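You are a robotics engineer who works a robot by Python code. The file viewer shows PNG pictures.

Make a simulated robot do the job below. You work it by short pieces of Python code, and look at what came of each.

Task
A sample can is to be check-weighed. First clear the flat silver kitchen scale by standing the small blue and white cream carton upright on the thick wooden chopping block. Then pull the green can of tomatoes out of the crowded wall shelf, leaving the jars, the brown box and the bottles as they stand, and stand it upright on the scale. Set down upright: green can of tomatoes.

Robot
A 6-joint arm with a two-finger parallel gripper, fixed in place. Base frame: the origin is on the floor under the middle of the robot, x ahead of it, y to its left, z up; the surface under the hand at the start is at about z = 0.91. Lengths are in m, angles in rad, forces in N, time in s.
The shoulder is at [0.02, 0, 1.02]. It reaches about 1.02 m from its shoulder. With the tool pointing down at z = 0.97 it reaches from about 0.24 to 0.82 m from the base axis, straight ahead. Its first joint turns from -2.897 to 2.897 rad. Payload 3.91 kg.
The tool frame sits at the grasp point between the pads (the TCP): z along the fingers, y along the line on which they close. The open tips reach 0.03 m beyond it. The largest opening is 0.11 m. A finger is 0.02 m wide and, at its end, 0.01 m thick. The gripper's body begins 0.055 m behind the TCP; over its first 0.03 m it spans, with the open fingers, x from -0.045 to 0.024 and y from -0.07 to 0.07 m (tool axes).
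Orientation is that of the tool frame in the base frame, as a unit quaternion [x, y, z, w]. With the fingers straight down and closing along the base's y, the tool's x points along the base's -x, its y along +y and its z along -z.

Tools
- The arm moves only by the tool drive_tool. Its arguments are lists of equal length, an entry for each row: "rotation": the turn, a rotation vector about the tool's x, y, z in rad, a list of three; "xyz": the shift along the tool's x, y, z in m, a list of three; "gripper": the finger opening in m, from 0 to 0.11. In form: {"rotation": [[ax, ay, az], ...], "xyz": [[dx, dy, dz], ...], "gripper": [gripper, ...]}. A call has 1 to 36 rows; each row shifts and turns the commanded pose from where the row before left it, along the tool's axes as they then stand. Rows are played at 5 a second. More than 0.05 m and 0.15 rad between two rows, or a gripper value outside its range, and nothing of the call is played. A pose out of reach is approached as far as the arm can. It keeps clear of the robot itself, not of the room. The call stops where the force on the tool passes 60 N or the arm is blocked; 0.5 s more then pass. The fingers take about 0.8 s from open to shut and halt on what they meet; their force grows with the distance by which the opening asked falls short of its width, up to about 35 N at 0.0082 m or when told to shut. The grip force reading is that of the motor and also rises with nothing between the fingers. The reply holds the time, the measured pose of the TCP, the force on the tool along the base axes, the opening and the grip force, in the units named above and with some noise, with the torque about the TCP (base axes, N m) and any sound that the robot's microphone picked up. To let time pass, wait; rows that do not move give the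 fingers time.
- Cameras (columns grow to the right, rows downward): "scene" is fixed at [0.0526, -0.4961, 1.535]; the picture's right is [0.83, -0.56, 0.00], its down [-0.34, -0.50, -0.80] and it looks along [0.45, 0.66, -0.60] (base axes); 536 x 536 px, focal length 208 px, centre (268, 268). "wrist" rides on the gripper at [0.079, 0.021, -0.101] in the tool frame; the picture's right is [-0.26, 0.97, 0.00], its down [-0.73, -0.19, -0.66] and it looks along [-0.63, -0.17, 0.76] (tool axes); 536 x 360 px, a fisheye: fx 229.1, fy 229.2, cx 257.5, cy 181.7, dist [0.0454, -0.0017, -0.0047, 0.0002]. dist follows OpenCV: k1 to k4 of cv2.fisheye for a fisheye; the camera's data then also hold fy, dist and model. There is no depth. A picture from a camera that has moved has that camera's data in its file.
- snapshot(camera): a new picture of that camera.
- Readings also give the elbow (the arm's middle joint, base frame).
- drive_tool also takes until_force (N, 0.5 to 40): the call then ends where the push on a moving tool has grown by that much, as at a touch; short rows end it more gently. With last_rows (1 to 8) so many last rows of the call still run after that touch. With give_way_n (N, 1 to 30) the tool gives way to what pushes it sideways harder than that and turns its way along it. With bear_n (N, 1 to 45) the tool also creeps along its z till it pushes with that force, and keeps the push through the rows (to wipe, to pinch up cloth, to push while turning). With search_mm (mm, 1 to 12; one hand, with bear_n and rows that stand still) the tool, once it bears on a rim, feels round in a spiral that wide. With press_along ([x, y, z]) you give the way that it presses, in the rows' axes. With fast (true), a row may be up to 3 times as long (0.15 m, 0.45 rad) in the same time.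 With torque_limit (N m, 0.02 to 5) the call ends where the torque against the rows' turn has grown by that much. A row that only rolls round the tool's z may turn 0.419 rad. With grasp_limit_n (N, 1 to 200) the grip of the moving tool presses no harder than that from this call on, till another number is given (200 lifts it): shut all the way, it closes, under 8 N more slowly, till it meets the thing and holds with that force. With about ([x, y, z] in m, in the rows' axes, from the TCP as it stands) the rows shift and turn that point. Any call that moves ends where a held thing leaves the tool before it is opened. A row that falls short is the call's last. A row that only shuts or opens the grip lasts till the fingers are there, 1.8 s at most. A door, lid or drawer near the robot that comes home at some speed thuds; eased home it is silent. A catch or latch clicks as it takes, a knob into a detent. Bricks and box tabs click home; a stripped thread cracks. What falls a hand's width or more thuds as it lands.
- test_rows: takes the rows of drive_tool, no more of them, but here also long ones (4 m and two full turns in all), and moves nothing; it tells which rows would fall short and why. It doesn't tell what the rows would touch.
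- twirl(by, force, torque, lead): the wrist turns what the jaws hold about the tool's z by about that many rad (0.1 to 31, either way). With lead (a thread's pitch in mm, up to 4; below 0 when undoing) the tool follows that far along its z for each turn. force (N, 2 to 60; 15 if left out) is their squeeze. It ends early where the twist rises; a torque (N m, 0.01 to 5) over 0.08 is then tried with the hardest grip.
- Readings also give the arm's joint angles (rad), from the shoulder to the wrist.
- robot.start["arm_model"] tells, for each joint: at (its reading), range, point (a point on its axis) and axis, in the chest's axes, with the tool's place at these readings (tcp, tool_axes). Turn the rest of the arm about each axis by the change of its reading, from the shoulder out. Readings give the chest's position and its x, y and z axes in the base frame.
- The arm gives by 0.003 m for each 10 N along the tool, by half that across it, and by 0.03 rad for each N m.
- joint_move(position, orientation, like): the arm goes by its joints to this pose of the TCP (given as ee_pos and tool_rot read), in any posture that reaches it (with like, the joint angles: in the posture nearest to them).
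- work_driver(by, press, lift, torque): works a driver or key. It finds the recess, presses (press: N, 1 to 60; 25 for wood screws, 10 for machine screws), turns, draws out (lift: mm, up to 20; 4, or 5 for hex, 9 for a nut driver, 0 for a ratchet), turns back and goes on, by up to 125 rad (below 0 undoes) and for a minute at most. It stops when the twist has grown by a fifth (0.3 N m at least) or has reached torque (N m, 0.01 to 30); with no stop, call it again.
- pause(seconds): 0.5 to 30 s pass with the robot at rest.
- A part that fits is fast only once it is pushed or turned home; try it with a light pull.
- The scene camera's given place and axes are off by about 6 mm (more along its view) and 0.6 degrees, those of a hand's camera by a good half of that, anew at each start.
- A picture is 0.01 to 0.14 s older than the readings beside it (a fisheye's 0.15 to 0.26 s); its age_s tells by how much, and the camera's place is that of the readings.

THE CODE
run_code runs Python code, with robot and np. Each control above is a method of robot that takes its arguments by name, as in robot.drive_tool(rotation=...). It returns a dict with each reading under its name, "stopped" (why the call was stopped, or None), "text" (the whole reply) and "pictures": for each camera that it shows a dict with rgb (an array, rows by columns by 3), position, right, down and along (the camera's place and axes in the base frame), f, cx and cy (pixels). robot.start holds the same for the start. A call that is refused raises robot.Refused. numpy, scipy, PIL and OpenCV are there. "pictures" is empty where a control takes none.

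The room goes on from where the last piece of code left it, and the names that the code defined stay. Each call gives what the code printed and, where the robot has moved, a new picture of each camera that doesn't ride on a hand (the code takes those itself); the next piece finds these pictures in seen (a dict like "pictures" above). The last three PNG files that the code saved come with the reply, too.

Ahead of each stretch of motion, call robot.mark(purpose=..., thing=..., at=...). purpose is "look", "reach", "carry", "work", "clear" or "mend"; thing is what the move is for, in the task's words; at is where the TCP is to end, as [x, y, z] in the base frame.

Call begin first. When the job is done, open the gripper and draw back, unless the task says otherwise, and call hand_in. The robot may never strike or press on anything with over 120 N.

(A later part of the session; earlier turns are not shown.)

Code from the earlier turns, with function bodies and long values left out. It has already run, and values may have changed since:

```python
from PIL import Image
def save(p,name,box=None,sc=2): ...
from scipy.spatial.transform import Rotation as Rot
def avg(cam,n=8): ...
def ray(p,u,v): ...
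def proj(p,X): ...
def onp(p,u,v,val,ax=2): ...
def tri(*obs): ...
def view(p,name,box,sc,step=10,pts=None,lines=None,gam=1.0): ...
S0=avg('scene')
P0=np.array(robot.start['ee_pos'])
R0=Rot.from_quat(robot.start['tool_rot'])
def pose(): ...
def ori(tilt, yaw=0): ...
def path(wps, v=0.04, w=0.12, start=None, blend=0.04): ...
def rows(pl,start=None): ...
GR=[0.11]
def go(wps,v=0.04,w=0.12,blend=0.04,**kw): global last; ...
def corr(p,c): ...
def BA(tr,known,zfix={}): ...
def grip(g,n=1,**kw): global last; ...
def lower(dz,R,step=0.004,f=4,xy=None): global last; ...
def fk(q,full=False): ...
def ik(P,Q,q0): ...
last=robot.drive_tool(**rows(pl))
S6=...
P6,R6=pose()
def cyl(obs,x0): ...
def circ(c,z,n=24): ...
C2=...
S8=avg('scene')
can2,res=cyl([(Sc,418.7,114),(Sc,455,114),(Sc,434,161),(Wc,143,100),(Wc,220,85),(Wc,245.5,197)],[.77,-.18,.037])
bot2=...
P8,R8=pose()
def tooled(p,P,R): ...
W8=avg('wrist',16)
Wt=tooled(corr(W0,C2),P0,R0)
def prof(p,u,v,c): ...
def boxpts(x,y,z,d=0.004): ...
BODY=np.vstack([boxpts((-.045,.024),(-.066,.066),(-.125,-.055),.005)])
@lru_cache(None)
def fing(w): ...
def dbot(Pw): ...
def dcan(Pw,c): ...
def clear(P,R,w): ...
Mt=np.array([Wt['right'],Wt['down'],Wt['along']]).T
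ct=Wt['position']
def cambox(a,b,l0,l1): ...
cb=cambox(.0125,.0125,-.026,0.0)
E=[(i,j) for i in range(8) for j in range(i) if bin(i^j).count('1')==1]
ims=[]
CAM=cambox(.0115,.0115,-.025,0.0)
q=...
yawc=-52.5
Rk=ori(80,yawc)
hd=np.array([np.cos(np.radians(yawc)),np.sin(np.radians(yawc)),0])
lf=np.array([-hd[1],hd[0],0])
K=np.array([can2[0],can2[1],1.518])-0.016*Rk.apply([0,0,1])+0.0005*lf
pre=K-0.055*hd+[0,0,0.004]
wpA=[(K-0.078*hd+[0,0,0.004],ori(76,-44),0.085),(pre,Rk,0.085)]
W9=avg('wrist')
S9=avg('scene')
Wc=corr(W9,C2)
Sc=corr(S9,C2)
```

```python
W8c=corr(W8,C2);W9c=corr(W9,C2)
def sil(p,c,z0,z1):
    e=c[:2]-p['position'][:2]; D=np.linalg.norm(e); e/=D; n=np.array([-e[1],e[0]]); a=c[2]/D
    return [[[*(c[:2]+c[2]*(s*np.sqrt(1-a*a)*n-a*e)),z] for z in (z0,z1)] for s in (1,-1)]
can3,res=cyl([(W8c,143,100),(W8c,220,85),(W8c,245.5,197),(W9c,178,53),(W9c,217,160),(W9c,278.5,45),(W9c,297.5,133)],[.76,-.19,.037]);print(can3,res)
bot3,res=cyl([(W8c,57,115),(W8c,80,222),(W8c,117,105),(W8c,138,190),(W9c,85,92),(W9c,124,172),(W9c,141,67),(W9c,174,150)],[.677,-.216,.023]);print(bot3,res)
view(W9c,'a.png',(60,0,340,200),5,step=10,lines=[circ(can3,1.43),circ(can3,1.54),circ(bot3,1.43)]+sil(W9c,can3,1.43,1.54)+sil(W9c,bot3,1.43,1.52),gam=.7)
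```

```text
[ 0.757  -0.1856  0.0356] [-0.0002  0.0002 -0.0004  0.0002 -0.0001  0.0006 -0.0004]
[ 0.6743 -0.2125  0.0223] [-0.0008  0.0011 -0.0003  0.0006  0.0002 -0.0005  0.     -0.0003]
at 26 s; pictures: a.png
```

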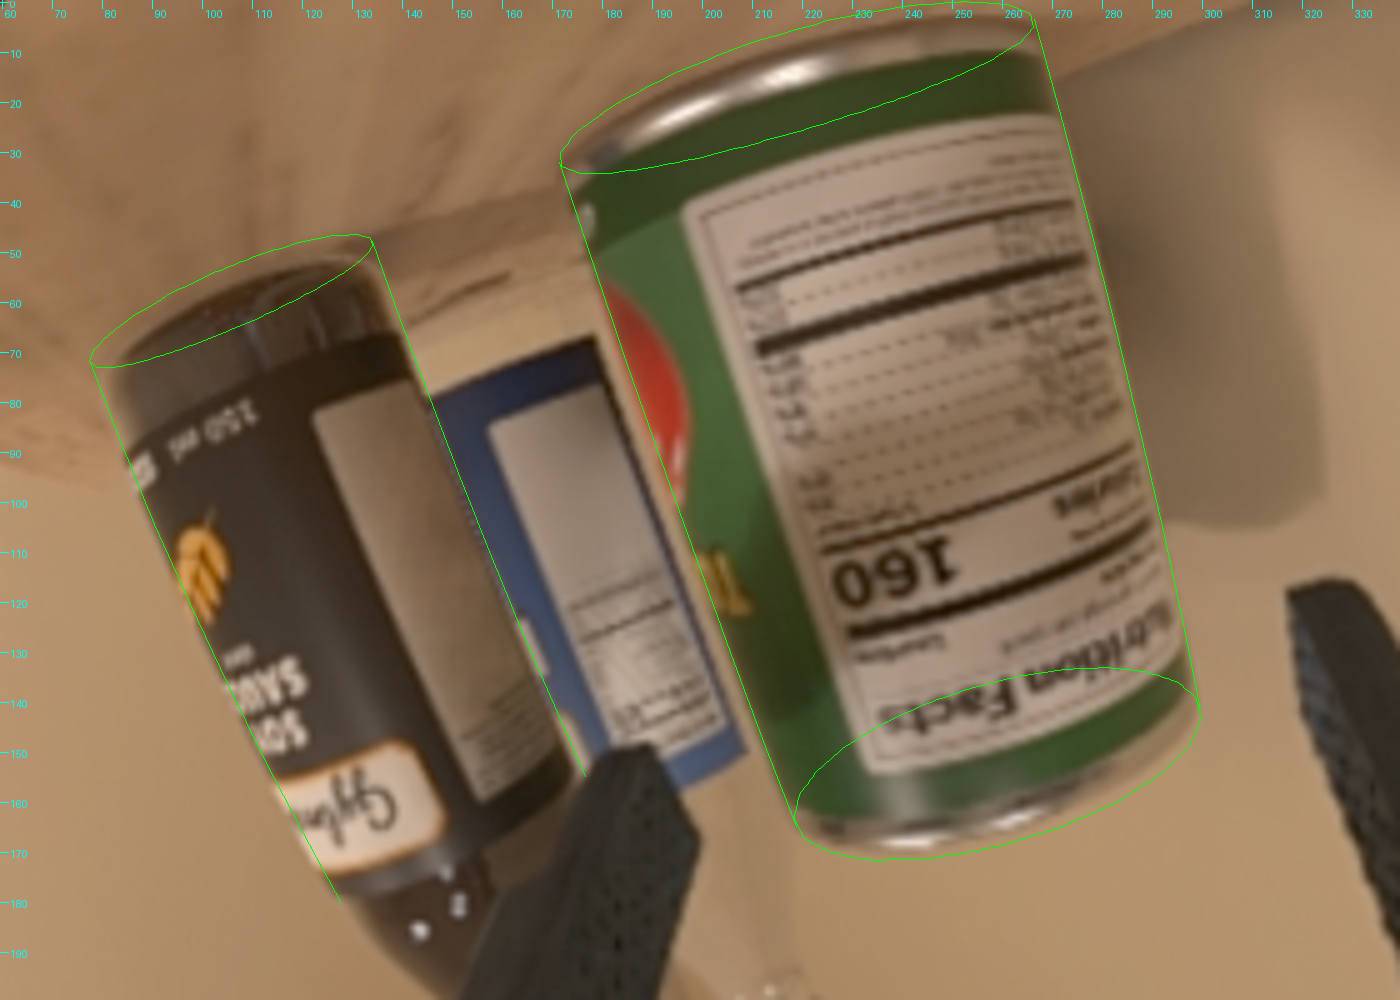

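```python
cc=np.array([can2[0],can2[1],1.518])-0.0016*lf-0.002*hd
K=cc-0.0145*Rk.apply([0,0,1])+0.0007*lf
print(K,clear(K,Rk,0.087))
robot.mark(purpose='reach',thing='green can of tomatoes',at=K.tolist())
go([(K,Rk,0.085)],v=0.005,until_force=4)
W10=avg('wrist');S10=avg('scene',4);P10,R10=pose()
W10c=corr(W10,C2); can4=np.r_[cc[:2],0.0365]
view(W10c,'a.png',(20,0,420,290),3,step=20,lines=[circ(can4,1.54)]+sil(W10c,can4,1.43,1.54)+sil(W10c,bot3,1.43,1.52),gam=.7)
view(S10,'b.png',(300,50,500,200),6)
```

```text
[ 0.7513 -0.1767  1.5205] {'bot': np.float64(0.0027), 'wall': np.float64(0.0102), 'shelf': np.float64(0.0078), 'canB': np.float64(0.0313), 'canF': np.float64(0.0056)}
13 rows None
time_s: 29.4
ee_pos: [0.7514, -0.1753, 1.5229]
tool_rot: [0.338, 0.688, -0.284, 0.576]
contact_force: [0.5, -0.3, 0.0]
moment: [-0.04, 0.0, 0.02]
width: 0.0871
grip_force: 0.1
joint angles: [0.026, 0.761, 0.0, 0.173, -0.984, 1.164, 0.745]
elbow: [0.2853, -0.0071, 1.3464]
joints allow a turn about the tool's z of: [2.269, -3.665]
chest position: [0.0008, -0.0004, 1.0204]
chest axes: [[1.0, 0.0, 0.0], [0.0, 1.0, 0.0], [0.0, 0.0, 1.0]]
at 29 s; pictures: scene, a.png, b.png
```

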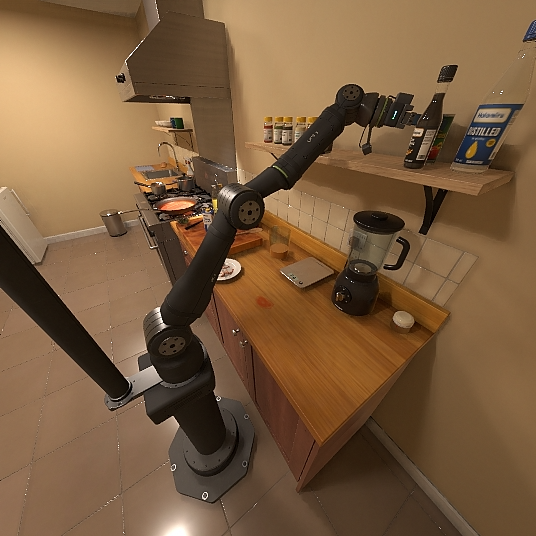

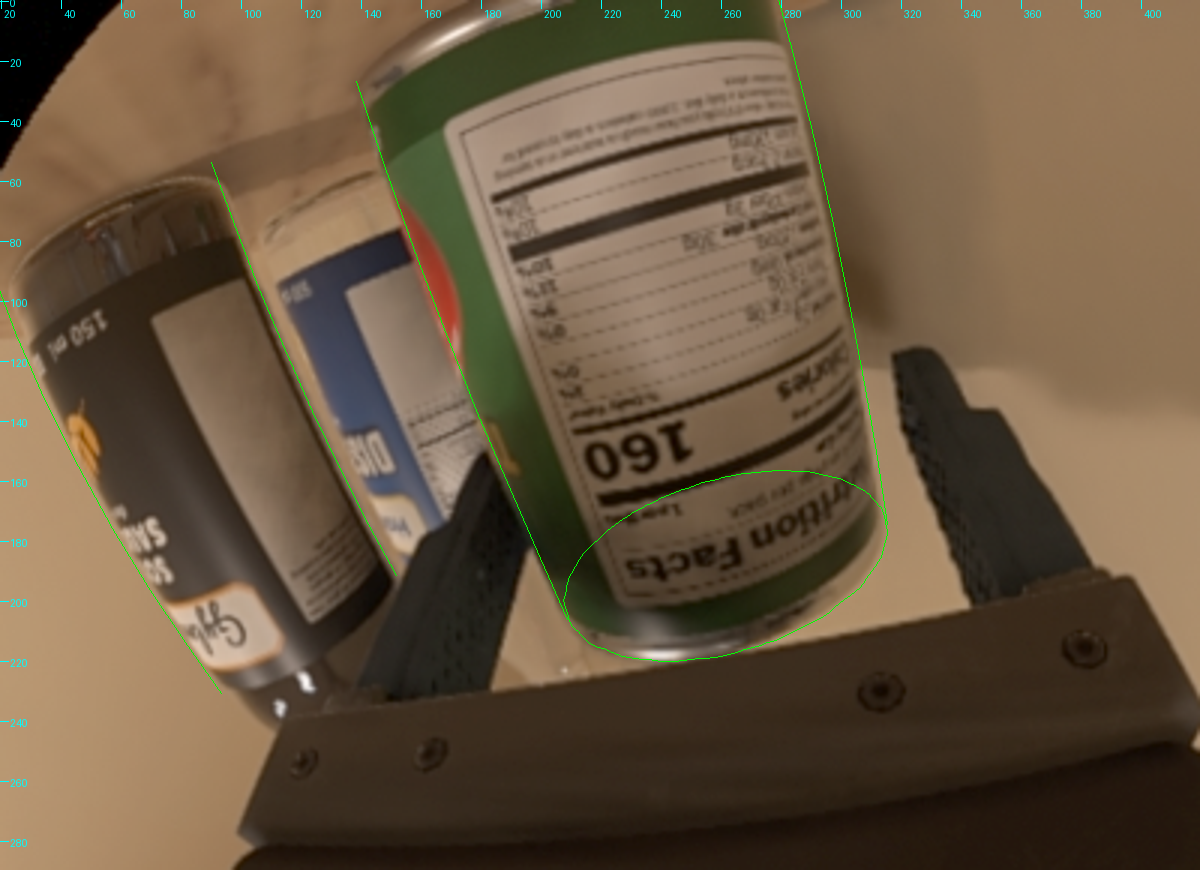

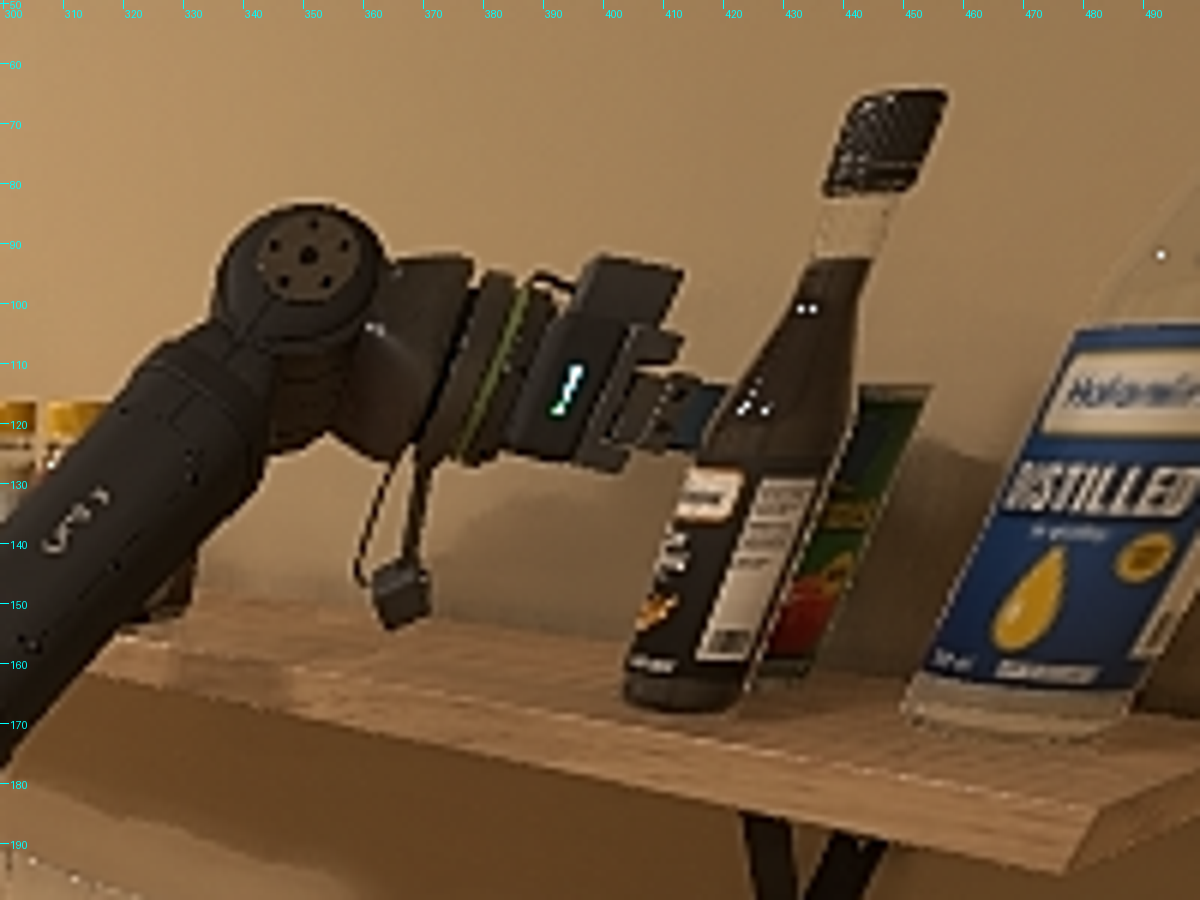

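```python
grip(0.0,n=1,grasp_limit_n=34)
W11=avg('wrist',4);S11=avg('scene',4);P11,R11=pose()
view(W11,'a.png',(20,0,420,290),3,step=20,gam=.7)
view(S11,'b.png',(300,50,500,200),6)
off=R11.inv().apply(np.r_[cc[:2],1.431]-P11); off[1]=0; print('can bottom in tool',off)
Ry=lambda y:Rot.from_euler('z',y-yawc,degrees=True)*R11
for yf in (-52.5,-30,-15,0,7):
    Pf=np.array([0.668,0.076,0.927])-Ry(yf).apply(off)
    wp=[(P11+[0,0,.006]-0.006*hd,R11,0),(P11+[0,0,.022]-0.06*hd,R11,0),(P11+[0,0,.025]-0.15*hd,R11,0),([0.49,0.0,1.54],Ry((yf+yawc)/2),0),([0.46,0.07,1.20],Ry(yf),0),(Pf+[0,0,.09],Ry(yf),0),(Pf,Ry(yf),0)]
    q=np.array(last['joint angles']);Qs=[]
    for P,R,g in path(wp,blend=0.06):
        q,e=ik(P,R,q);Qs.append(q)
    Qs=np.array(Qs); print(yf,len(Qs),Pf,'end',Qs[-1].round(2),'min',Qs.min(0).round(2),'max',Qs.max(0).round(2),'step',np.abs(np.diff(Qs,axis=0)).max(0).round(2),fk(q,True)[2][5])
```

```text
None time_s: 30.5
ee_pos: [0.7512, -0.1757, 1.5231]
tool_rot: [0.338, 0.688, -0.283, 0.576]
contact_force: [0.3, 0.6, 0.2]
mean force: [0.04, -0.05, 0.15]
moment: [-0.03, 0.0, 0.01]
width: 0.0746
grip_force: 35.1
joint angles: [0.026, 0.761, 0.0, 0.175, -0.984, 1.162, 0.747]
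elbow: [0.2853, -0.0071, 1.3464]
joints allow a turn about the tool's z of: [2.269, -3.665]
chest position: [0.0008, -0.0004, 1.0204]
chest axes: [[1.0, 0.0, 0.0], [0.0, 1.0, 0.0], [0.0, 0.0, 1.0]]
can bottom in tool [0.088  0.     0.0311]
-52.5 27 [0.6587 0.088  1.0191] end [-0.45  0.81 -0.    1.45 -1.56  1.3   2.24] min [-0.6   0.03 -0.    0.16 -1.56  1.18  0.73] max [ 0.01  0.81  0.    1.81 -0.98  1.46  2.24] step [0.06 0.09 0.   0.13 0.05 0.04 0.1 ] [0.5354 0.2477 1.0551]
-30 27 [0.6549 0.0835 1.0191] end [-0.38  0.68 -0.    1.7  -1.96  0.99  2.44] min [-0.55 -0.1  -0.    0.16 -1.96  0.94  0.73] max [ 0.01  0.76 -0.    1.99 -0.98  1.27  2.44] step [0.06 0.11 0.   0.16 0.06 0.03 0.12] [0.4798 0.1839 1.0551]
-15 27 [0.6534 0.0799 1.0191] end [-0.29  0.62  0.    1.81 -2.36  0.82  2.66] min [-0.45 -0.18 -0.    0.16 -2.36  0.69  0.73] max [ 0.01  0.76  0.    2.08 -0.98  1.26  2.66] step [0.06 0.13 0.   0.17 0.14 0.06 0.16] [0.4583 0.1315 1.0551]
0 27 [0.6529 0.076  1.0191] end [-0.17  0.59 -0.    1.87 -2.89  0.73  2.98] min [-0.3  -0.25 -0.    0.16 -2.89  0.34  0.73] max [ 0.01  0.76  0.    2.13 -0.98  1.26  2.98] step [0.06 0.14 0.   0.19 0.37 0.09 0.37] [0.451  0.0754 1.0551]
7 27 [0.653  0.0741 1.0191] end [-0.11  0.59  0.    1.88 -3.16  0.72  3.15] min [-0.26 -0.27 -0.    0.16 -3.16  0.17  0.73] max [ 0.01  0.76  0.    2.14 -0.9   1.26  3.16] step [0.06 0.15 0.   0.2  0.72 0.11 0.71] [0.4527 0.0489 1.0551]
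at 31 s; pictures: scene, a.png, b.png
```

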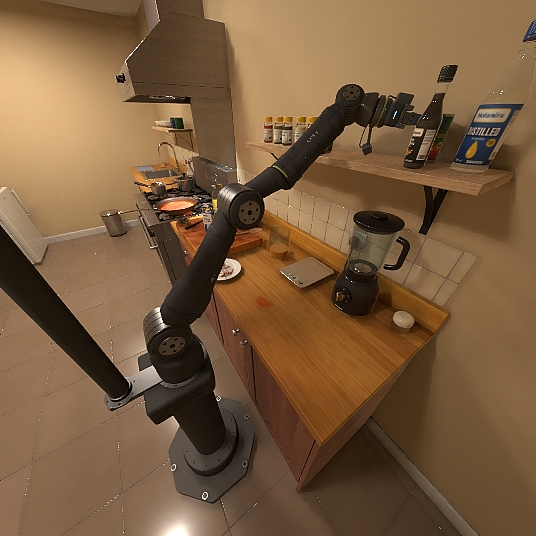

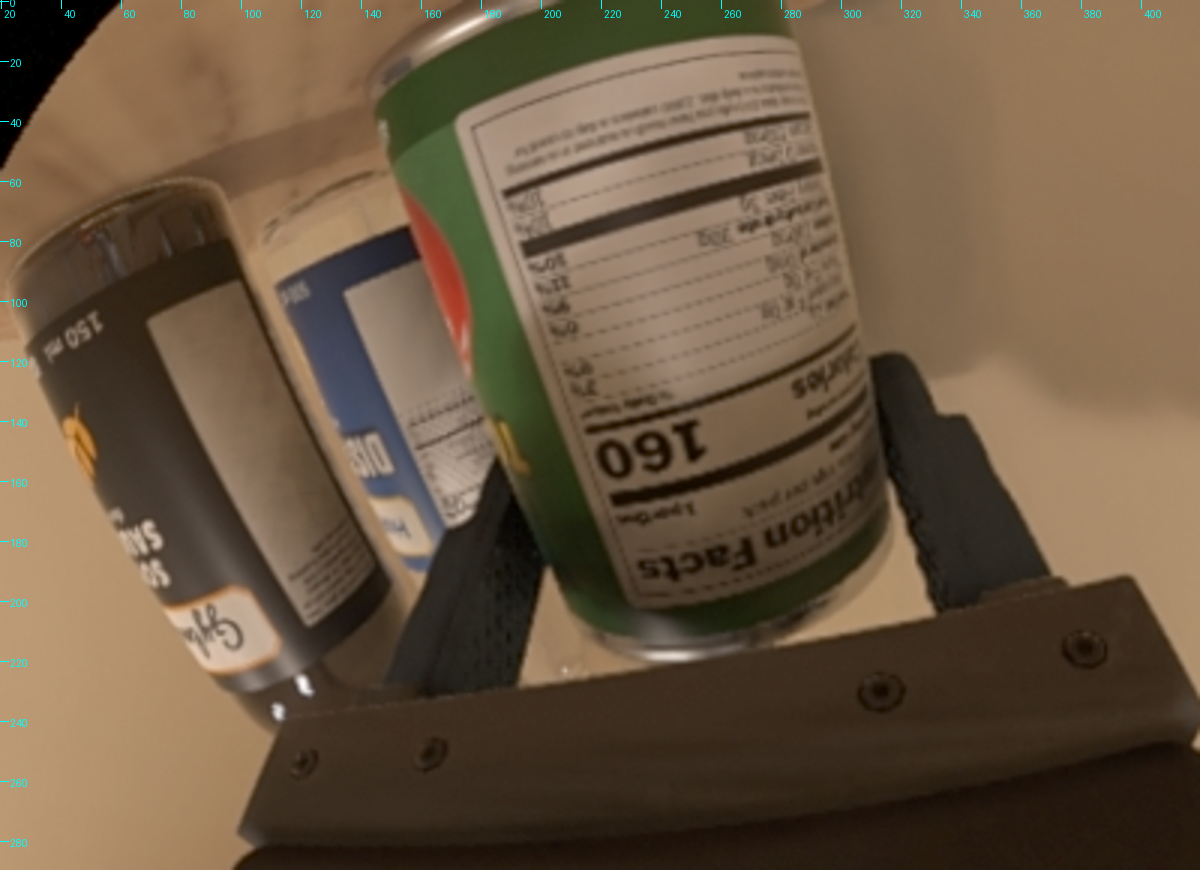

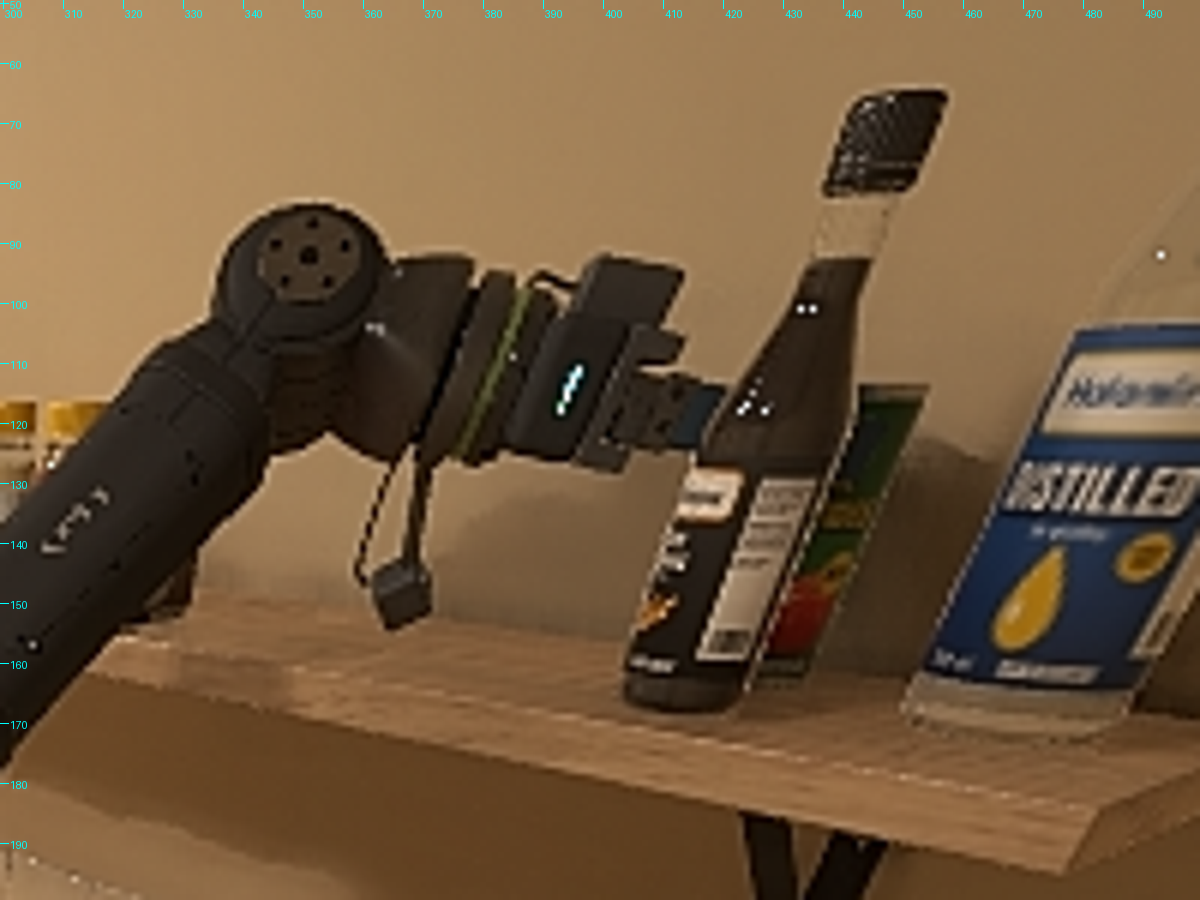

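```python
yf=-26; Rf=Ry(yf); Pf=np.array([0.665,0.076,0.927])-Rf.apply(off)
wp1=[(P11+[0,0,.007]-0.006*hd,R11,0),(P11+[0,0,.02]-0.04*hd,R11,0),(P11+[0,0,.027]-0.085*hd,R11,0),([0.60,-0.088,1.552],Ry(-48),0)]
wp2=[([0.495,-0.045,1.55],Ry(-43),0),([0.485,0.075,1.20],Ry(-29),0),(Pf+[0,0,.095],Rf,0),(Pf+[0,0,.03],Rf,0)]
dense=path(wp1+wp2,v=0.002,w=0.01,blend=0.06)
Pd=np.array([P11]+[d[0] for d in dense]); sd=np.cumsum(np.linalg.norm(np.diff(Pd,axis=0),axis=1)); Ltot=sd[-1]
ss=[];s=0
while s<Ltot-1e-4:
    s=min(Ltot,s+min(np.interp(s,[0,.01,.05,.14,.25],[.005,.009,.018,.026,.042]),0.008+0.4*(Ltot-s))); ss.append(s)
pl=[dense[min(len(dense)-1,int(np.searchsorted(sd,s)))] for s in ss]
def dbox(Pw,lo,hi): return np.linalg.norm(np.maximum(0,np.maximum(np.array(lo)-Pw,Pw-np.array(hi))),axis=1).min()
canT=R11.inv().apply(np.vstack([circ(np.r_[cc[:2],.0375],z) for z in np.linspace(1.431,1.54,8)])-P11)
HT=np.vstack([fing(0.075),BODY,CAM])
mins=[]
for P,R,g in pl:
    H=P+R.apply(HT);Cn=P+R.apply(canT);A=np.vstack([H,Cn])
    mins.append([dbot(H),dbot(Cn),dbox(A,[.615,.065,1.43],[.71,.11,1.503]),dbox(A,[.605,-.38,1.405],[.83,.7,1.43]),dbox(A,[.59,.23,.9],[.71,.35,1.08])])
mins=np.array(mins);print(len(pl));print(mins[:16]);print(mins.min(0),mins[3:].min(0))
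t=robot.test_rows(**rows(pl))['text'];print(t)
assert 'every row' in t and mins[:,1].min()>0.015 and mins[:,2].min()>0.025 and mins[:,0].min()>0.005
robot.mark(purpose='carry',thing='green can of tomatoes',at=Pf.tolist())
last=robot.drive_tool(**rows(pl)); print(last['stopped'],last['text'])
W12=avg('wrist',4);S12=avg('scene',6);P12,R12=pose()
view(W12,'a.png',(20,0,420,290),3,step=20,gam=.7)
view(S12,'b.png',(220,190,370,310),8)
```

```text
30
[[0.0092 0.0256 0.1001 0.0055 0.4623]
 [0.0093 0.0239 0.0957 0.0097 0.4626]
 [0.0098 0.0231 0.0907 0.0126 0.4615]
 [0.014  0.022  0.0838 0.0167 0.4599]
 [0.0144 0.0238 0.0735 0.0206 0.4574]
 [0.02   0.0281 0.0596 0.0241 0.4531]
 [0.031  0.0345 0.0459 0.0267 0.4486]
 [0.042  0.0393 0.0375 0.0283 0.4458]
 [0.0547 0.044  0.0372 0.0288 0.4443]
 [0.0715 0.0529 0.0473 0.0292 0.4429]
 [0.0938 0.0696 0.0591 0.0294 0.4419]
 [0.1213 0.0934 0.0697 0.0294 0.4422]
 [0.1542 0.1245 0.084  0.0315 0.4444]
 [0.1887 0.1621 0.105  0.0504 0.4392]
 [0.2067 0.1858 0.1032 0.063  0.4118]
 [0.2152 0.1965 0.0936 0.0641 0.375 ]]
[0.0092 0.022  0.0372 0.0055 0.0399] [0.014  0.022  0.0372 0.0167 0.0399]
every row is in reach
None time_s: 36.9
ee_pos: [0.6536, 0.0785, 1.0482]
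tool_rot: [0.171, 0.746, -0.145, 0.627]
contact_force: [0.0, -0.4, -4.4]
moment: [0.04, 0.04, 0.01]
width: 0.0746
grip_force: 34.8
joint angles: [-0.354, 0.607, 0.0, 1.731, -2.028, 0.916, 2.426]
elbow: [0.2219, 0.0739, 1.3817]
joints allow a turn about the tool's z of: [0.524, -5.411]
chest position: [0.0009, -0.0004, 1.0204]
chest axes: [[1.0, 0.0, -0.0001], [0.0, 1.0, 0.0], [0.0001, 0.0, 1.0]]
at 37 s; pictures: scene, a.png, b.png
```

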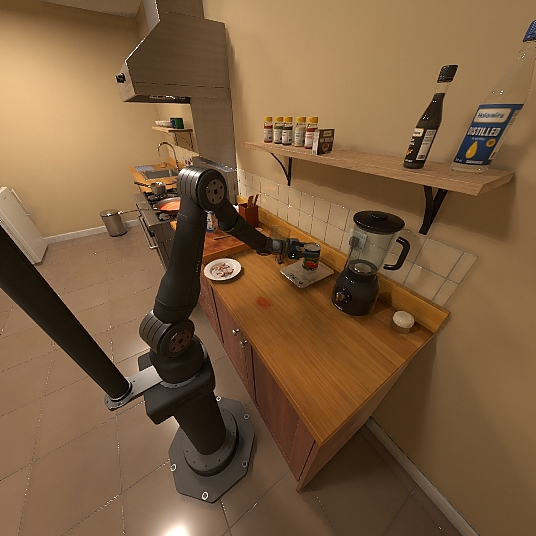

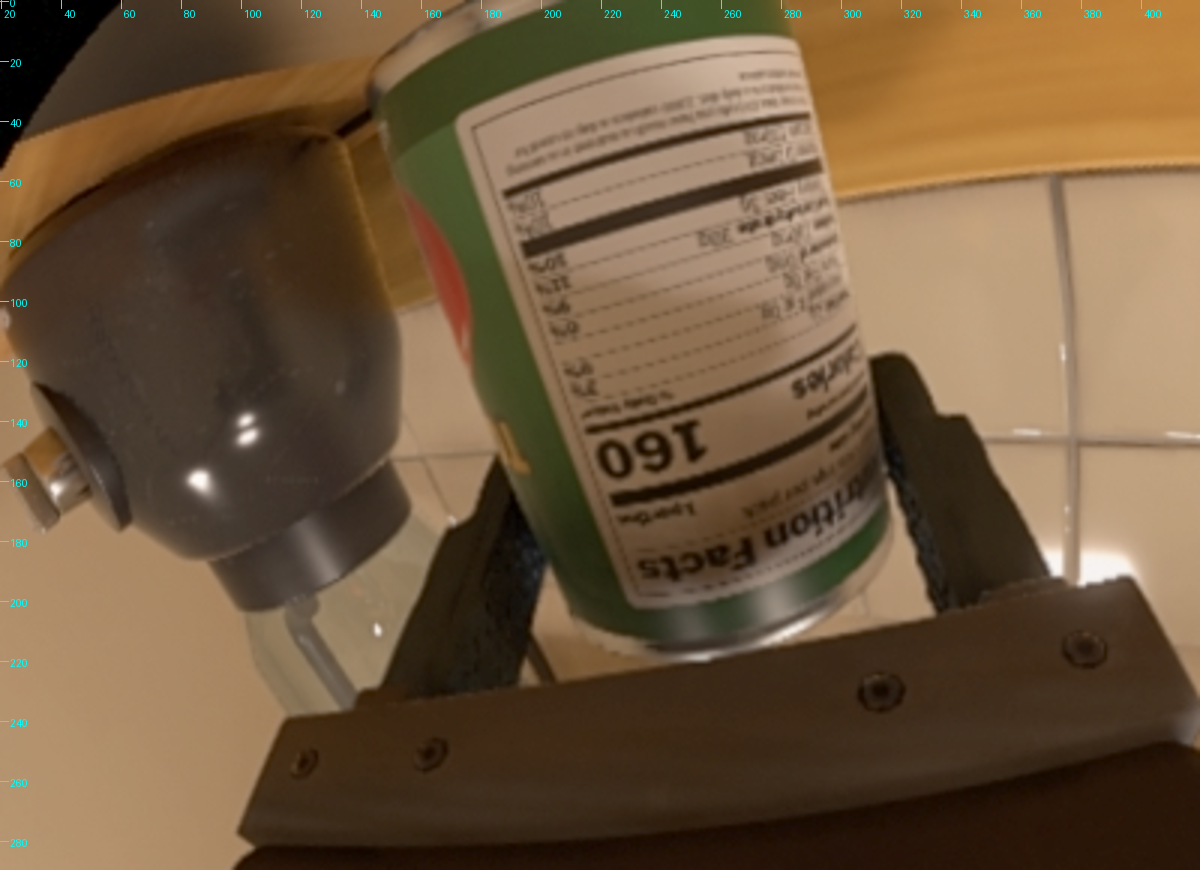

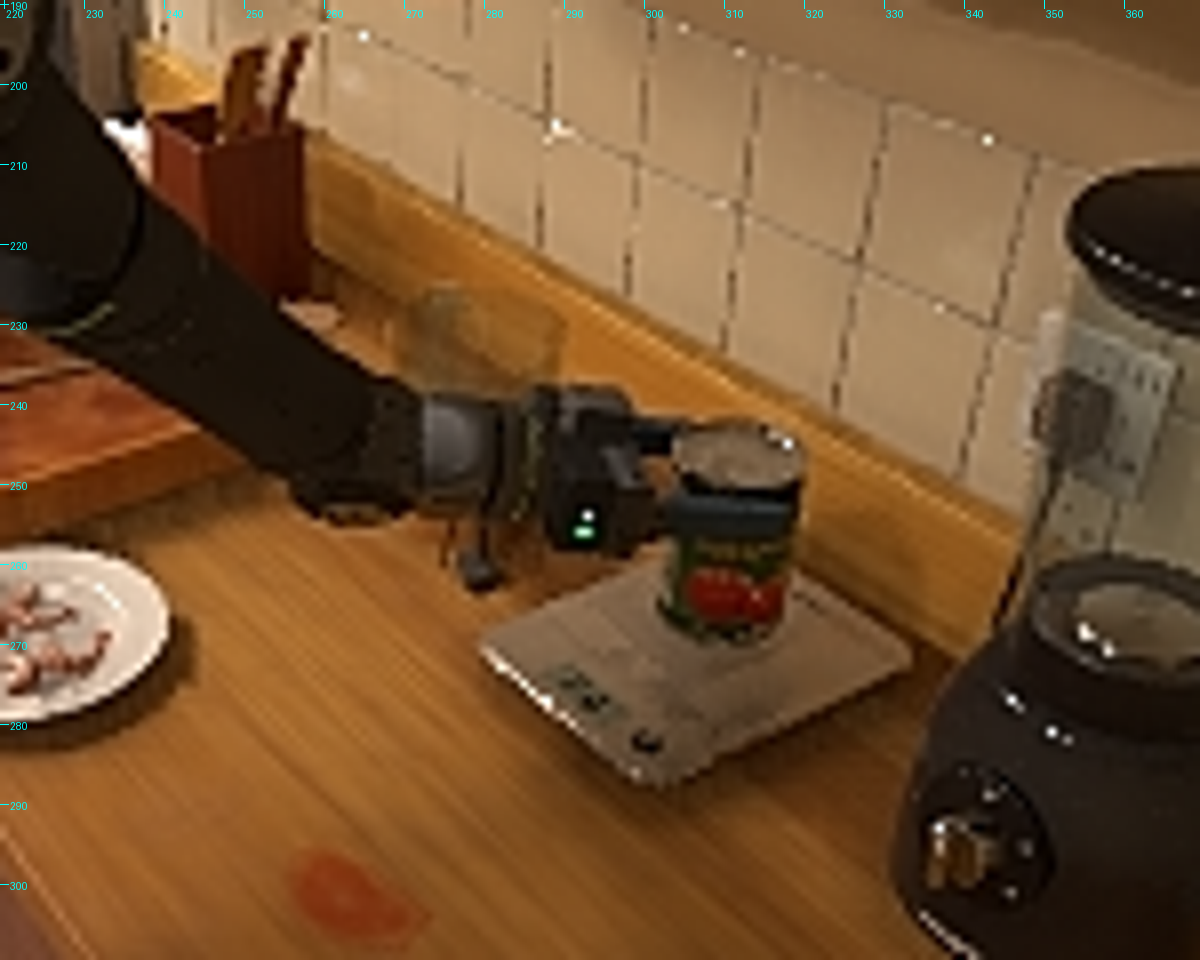

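```python
robot.mark(purpose='carry',thing='green can of tomatoes',at=Pf.tolist())
lower(0.039,Rf,step=0.003,f=5,xy=Pf[:2])
W13=avg('wrist',4);S13=avg('scene',8)
view(W13,'a.png',(20,0,420,290),3,step=20,gam=.7)
view(S13,'b.png',(250,220,350,300),11)
```

```text
stopped in row 11: the force on the tool changed by as much as was asked; the commanded pose now lies on the row's line, as far along as the tool got time_s: 39.5
ee_pos: [0.6511, 0.0842, 1.0212]
tool_rot: [0.171, 0.747, -0.145, 0.626]
contact_force: [-0.1, -0.5, -3.7]
moment: [0.08, 0.09, 0.03]
width: 0.0746
grip_force: 35.0
joint angles: [-0.365, 0.656, 0.0, 1.744, -2.056, 0.948, 2.487]
elbow: [0.2368, 0.0836, 1.3709]
joints allow a turn about the tool's z of: [0.524, -5.411]
chest position: [0.0009, -0.0004, 1.0204]
chest axes: [[1.0, 0.0, -0.0001], [0.0, 1.0, 0.0], [0.0001, 0.0, 1.0]]
stopped in row 11: the force on the tool changed by as much as was asked; the commanded pose now lies on the row's line, as far along as the tool got
at 40 s; pictures: scene, a.png, b.png
```

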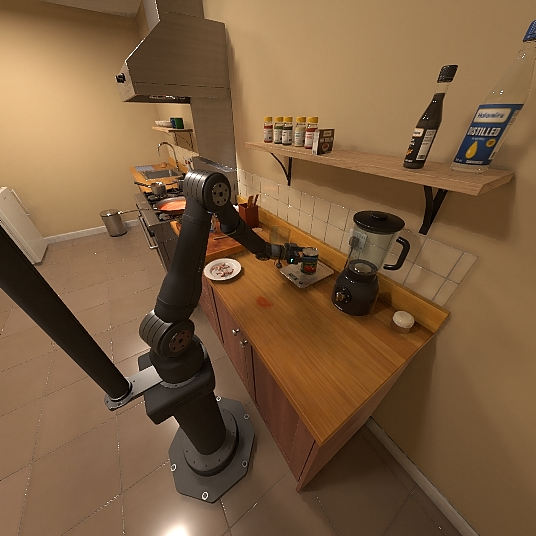

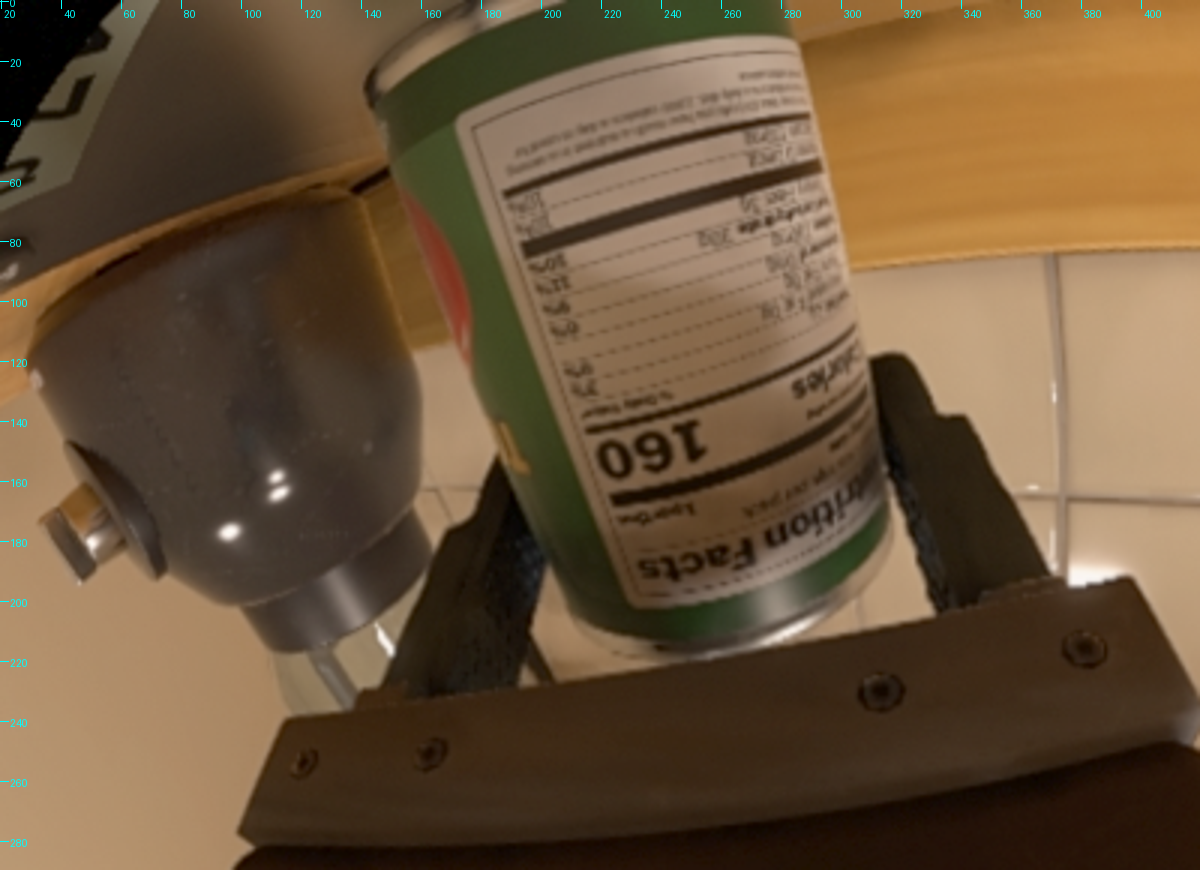

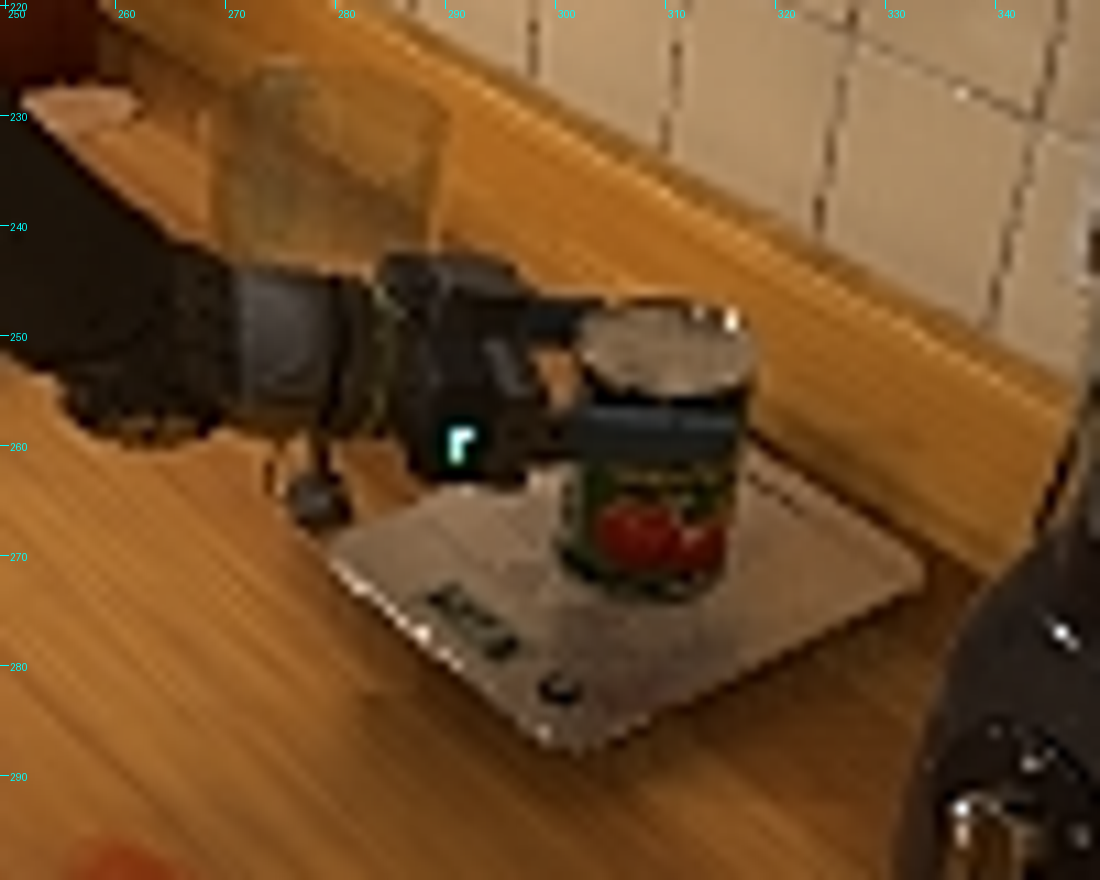

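```python
p,Q=pose(); a=Q.apply([0,0,1]); p1=p+[0,0,-0.0008]; GR[0]=0.105
end=p-0.16*a+[0,0,0.09]
pl=[(p1,Q,0.105)]*4+path([(p-0.08*a+[0,0,.01],Q,0.105),(end,Q,0.105)],v=0.03,start=(p1,Q))
t=robot.test_rows(**rows(pl))['text'];print(t); assert 'every row' in t
robot.mark(purpose='clear',thing='green can of tomatoes',at=end.tolist())
last=robot.drive_tool(**rows(pl)); print(last['stopped'],last['text'])
W14=avg('wrist',4);S14=avg('scene',10)
view(S14,'a.png',(170,180,420,340),5,step=20)
view(S14,'b.png',(270,235,345,295),14)
A=S0['rgb'].astype(float);B=S14['rgb'].astype(float);B*=np.median(A/(B+1),axis=(0,1))
Image.fromarray(np.clip(np.abs(A-B)*3,0,255).astype(np.uint8)).resize((1072,1072)).save('c.png')
```

```text
every row is in reach
None time_s: 43.0
ee_pos: [0.5103, 0.1525, 1.1379]
tool_rot: [0.17, 0.747, -0.144, 0.626]
contact_force: [1.2, 0.0, -0.9]
moment: [0.0, -0.02, -0.04]
width: 0.1055
grip_force: 0.0
joint angles: [-0.663, 0.276, 0.0, 1.923, -1.698, 1.101, 2.187]
elbow: [0.087, 0.0527, 1.4337]
joints allow a turn about the tool's z of: [0.698, -5.061]
chest position: [0.0008, -0.0004, 1.0204]
chest axes: [[1.0, 0.0, 0.0], [0.0, 1.0, 0.0], [0.0, 0.0, 1.0]]
at 43 s; pictures: scene, a.png, b.png, c.png
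```

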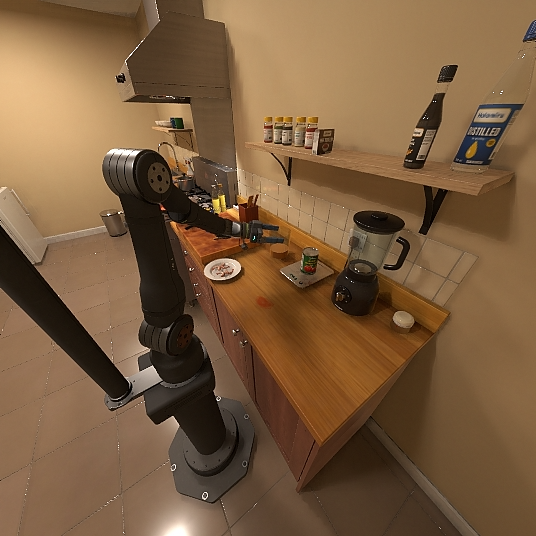

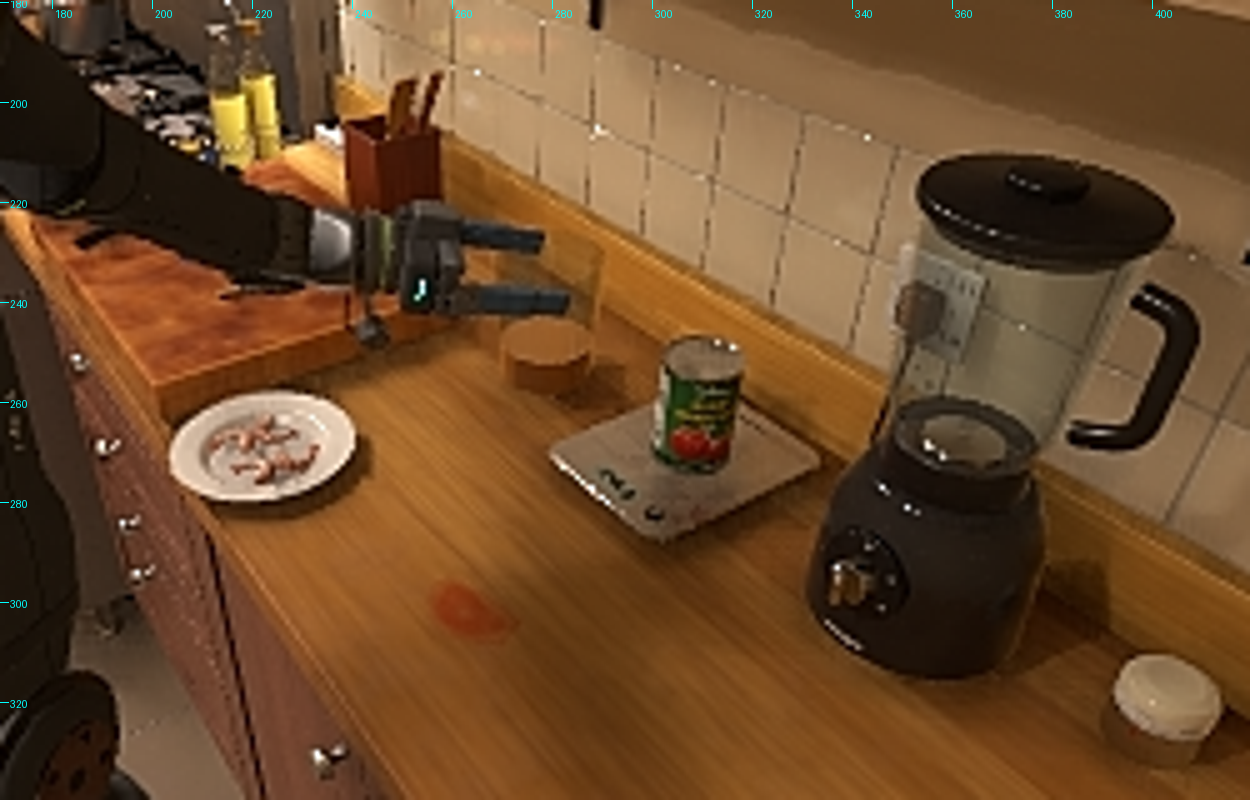

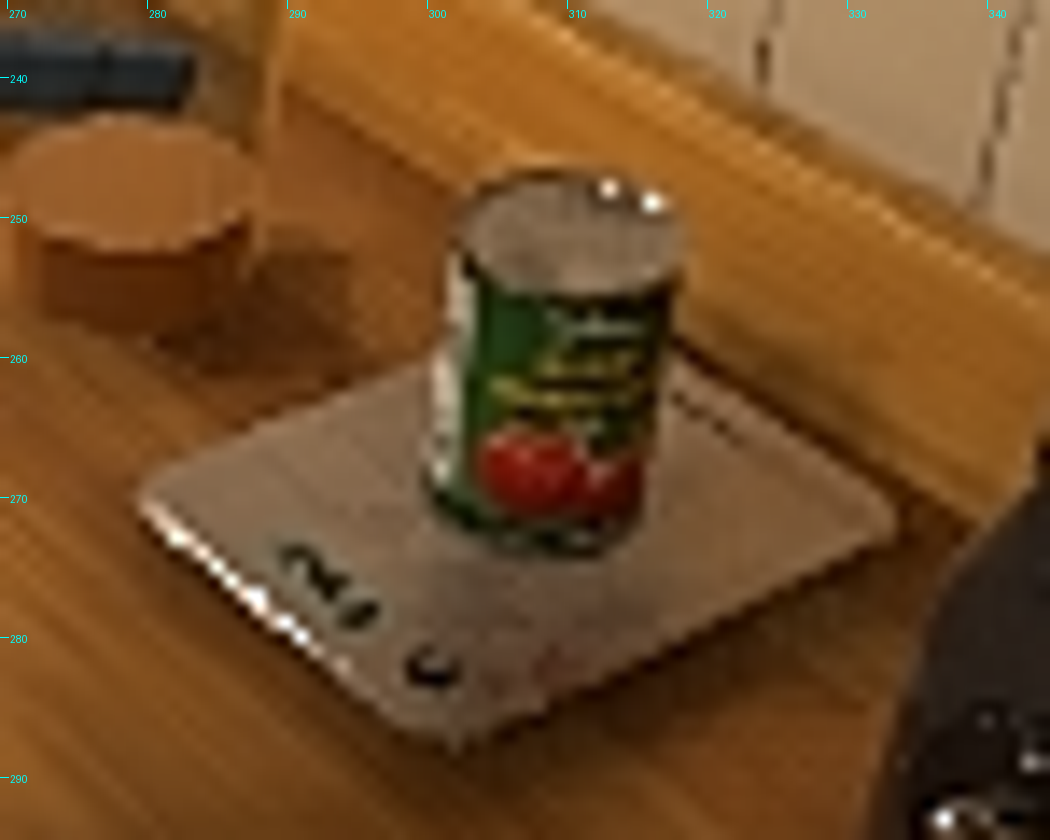

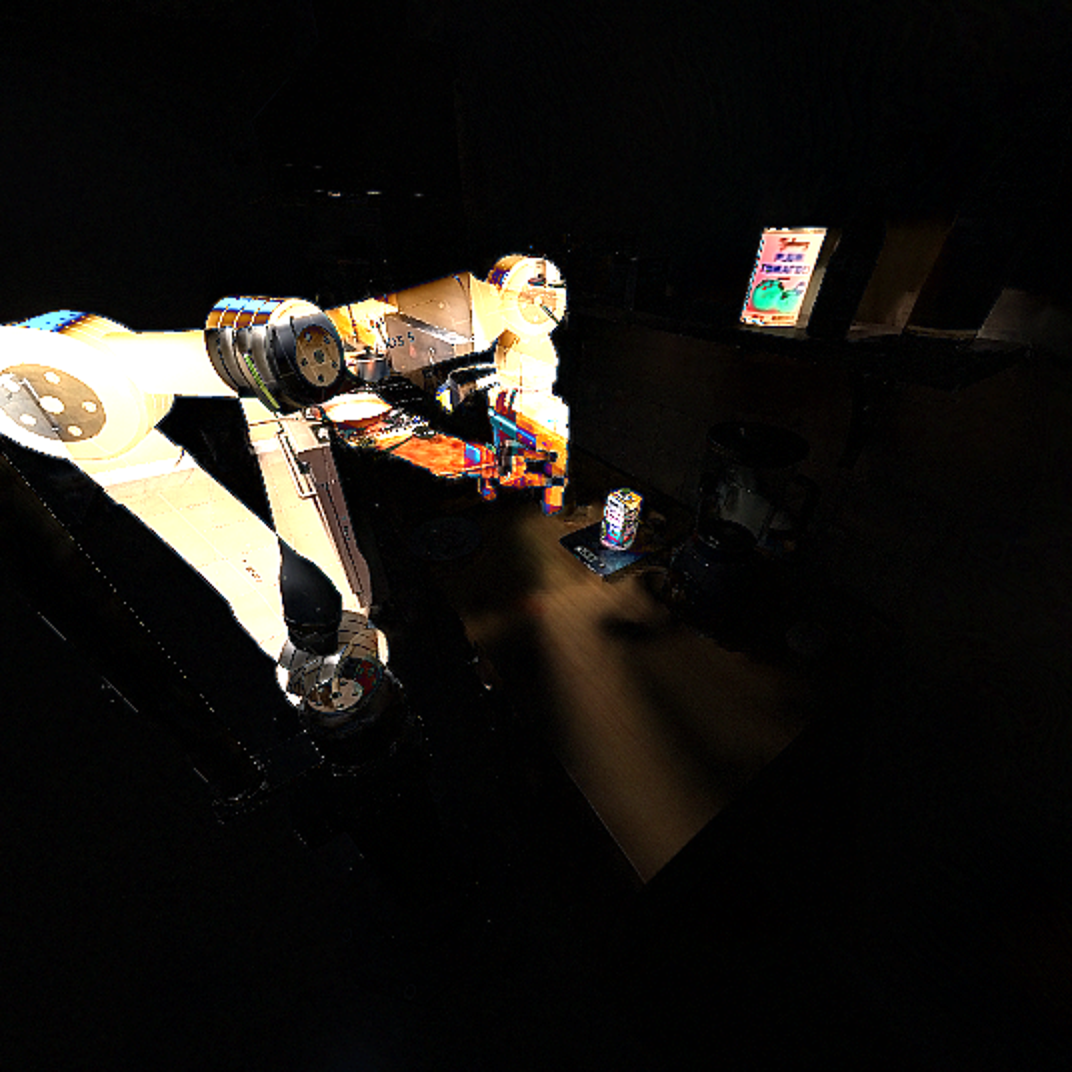

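```python
ims=[]
for S in (S6,S12,S14):
    view(S,'t.png',(190,196,230,242),11,step=10); ims.append(np.array(Image.open('t.png')))
Image.fromarray(np.hstack(ims)).save('t.png')
```

```text
at 43 s; pictures: t.png
```

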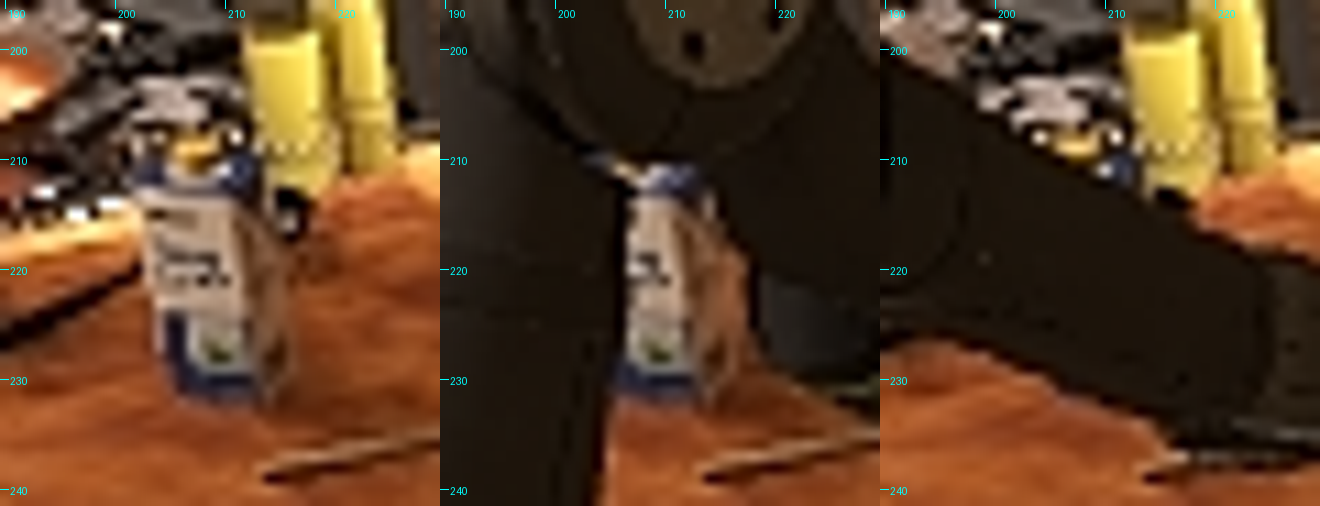

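Request:
hand_in()

```text
Handed in.
```

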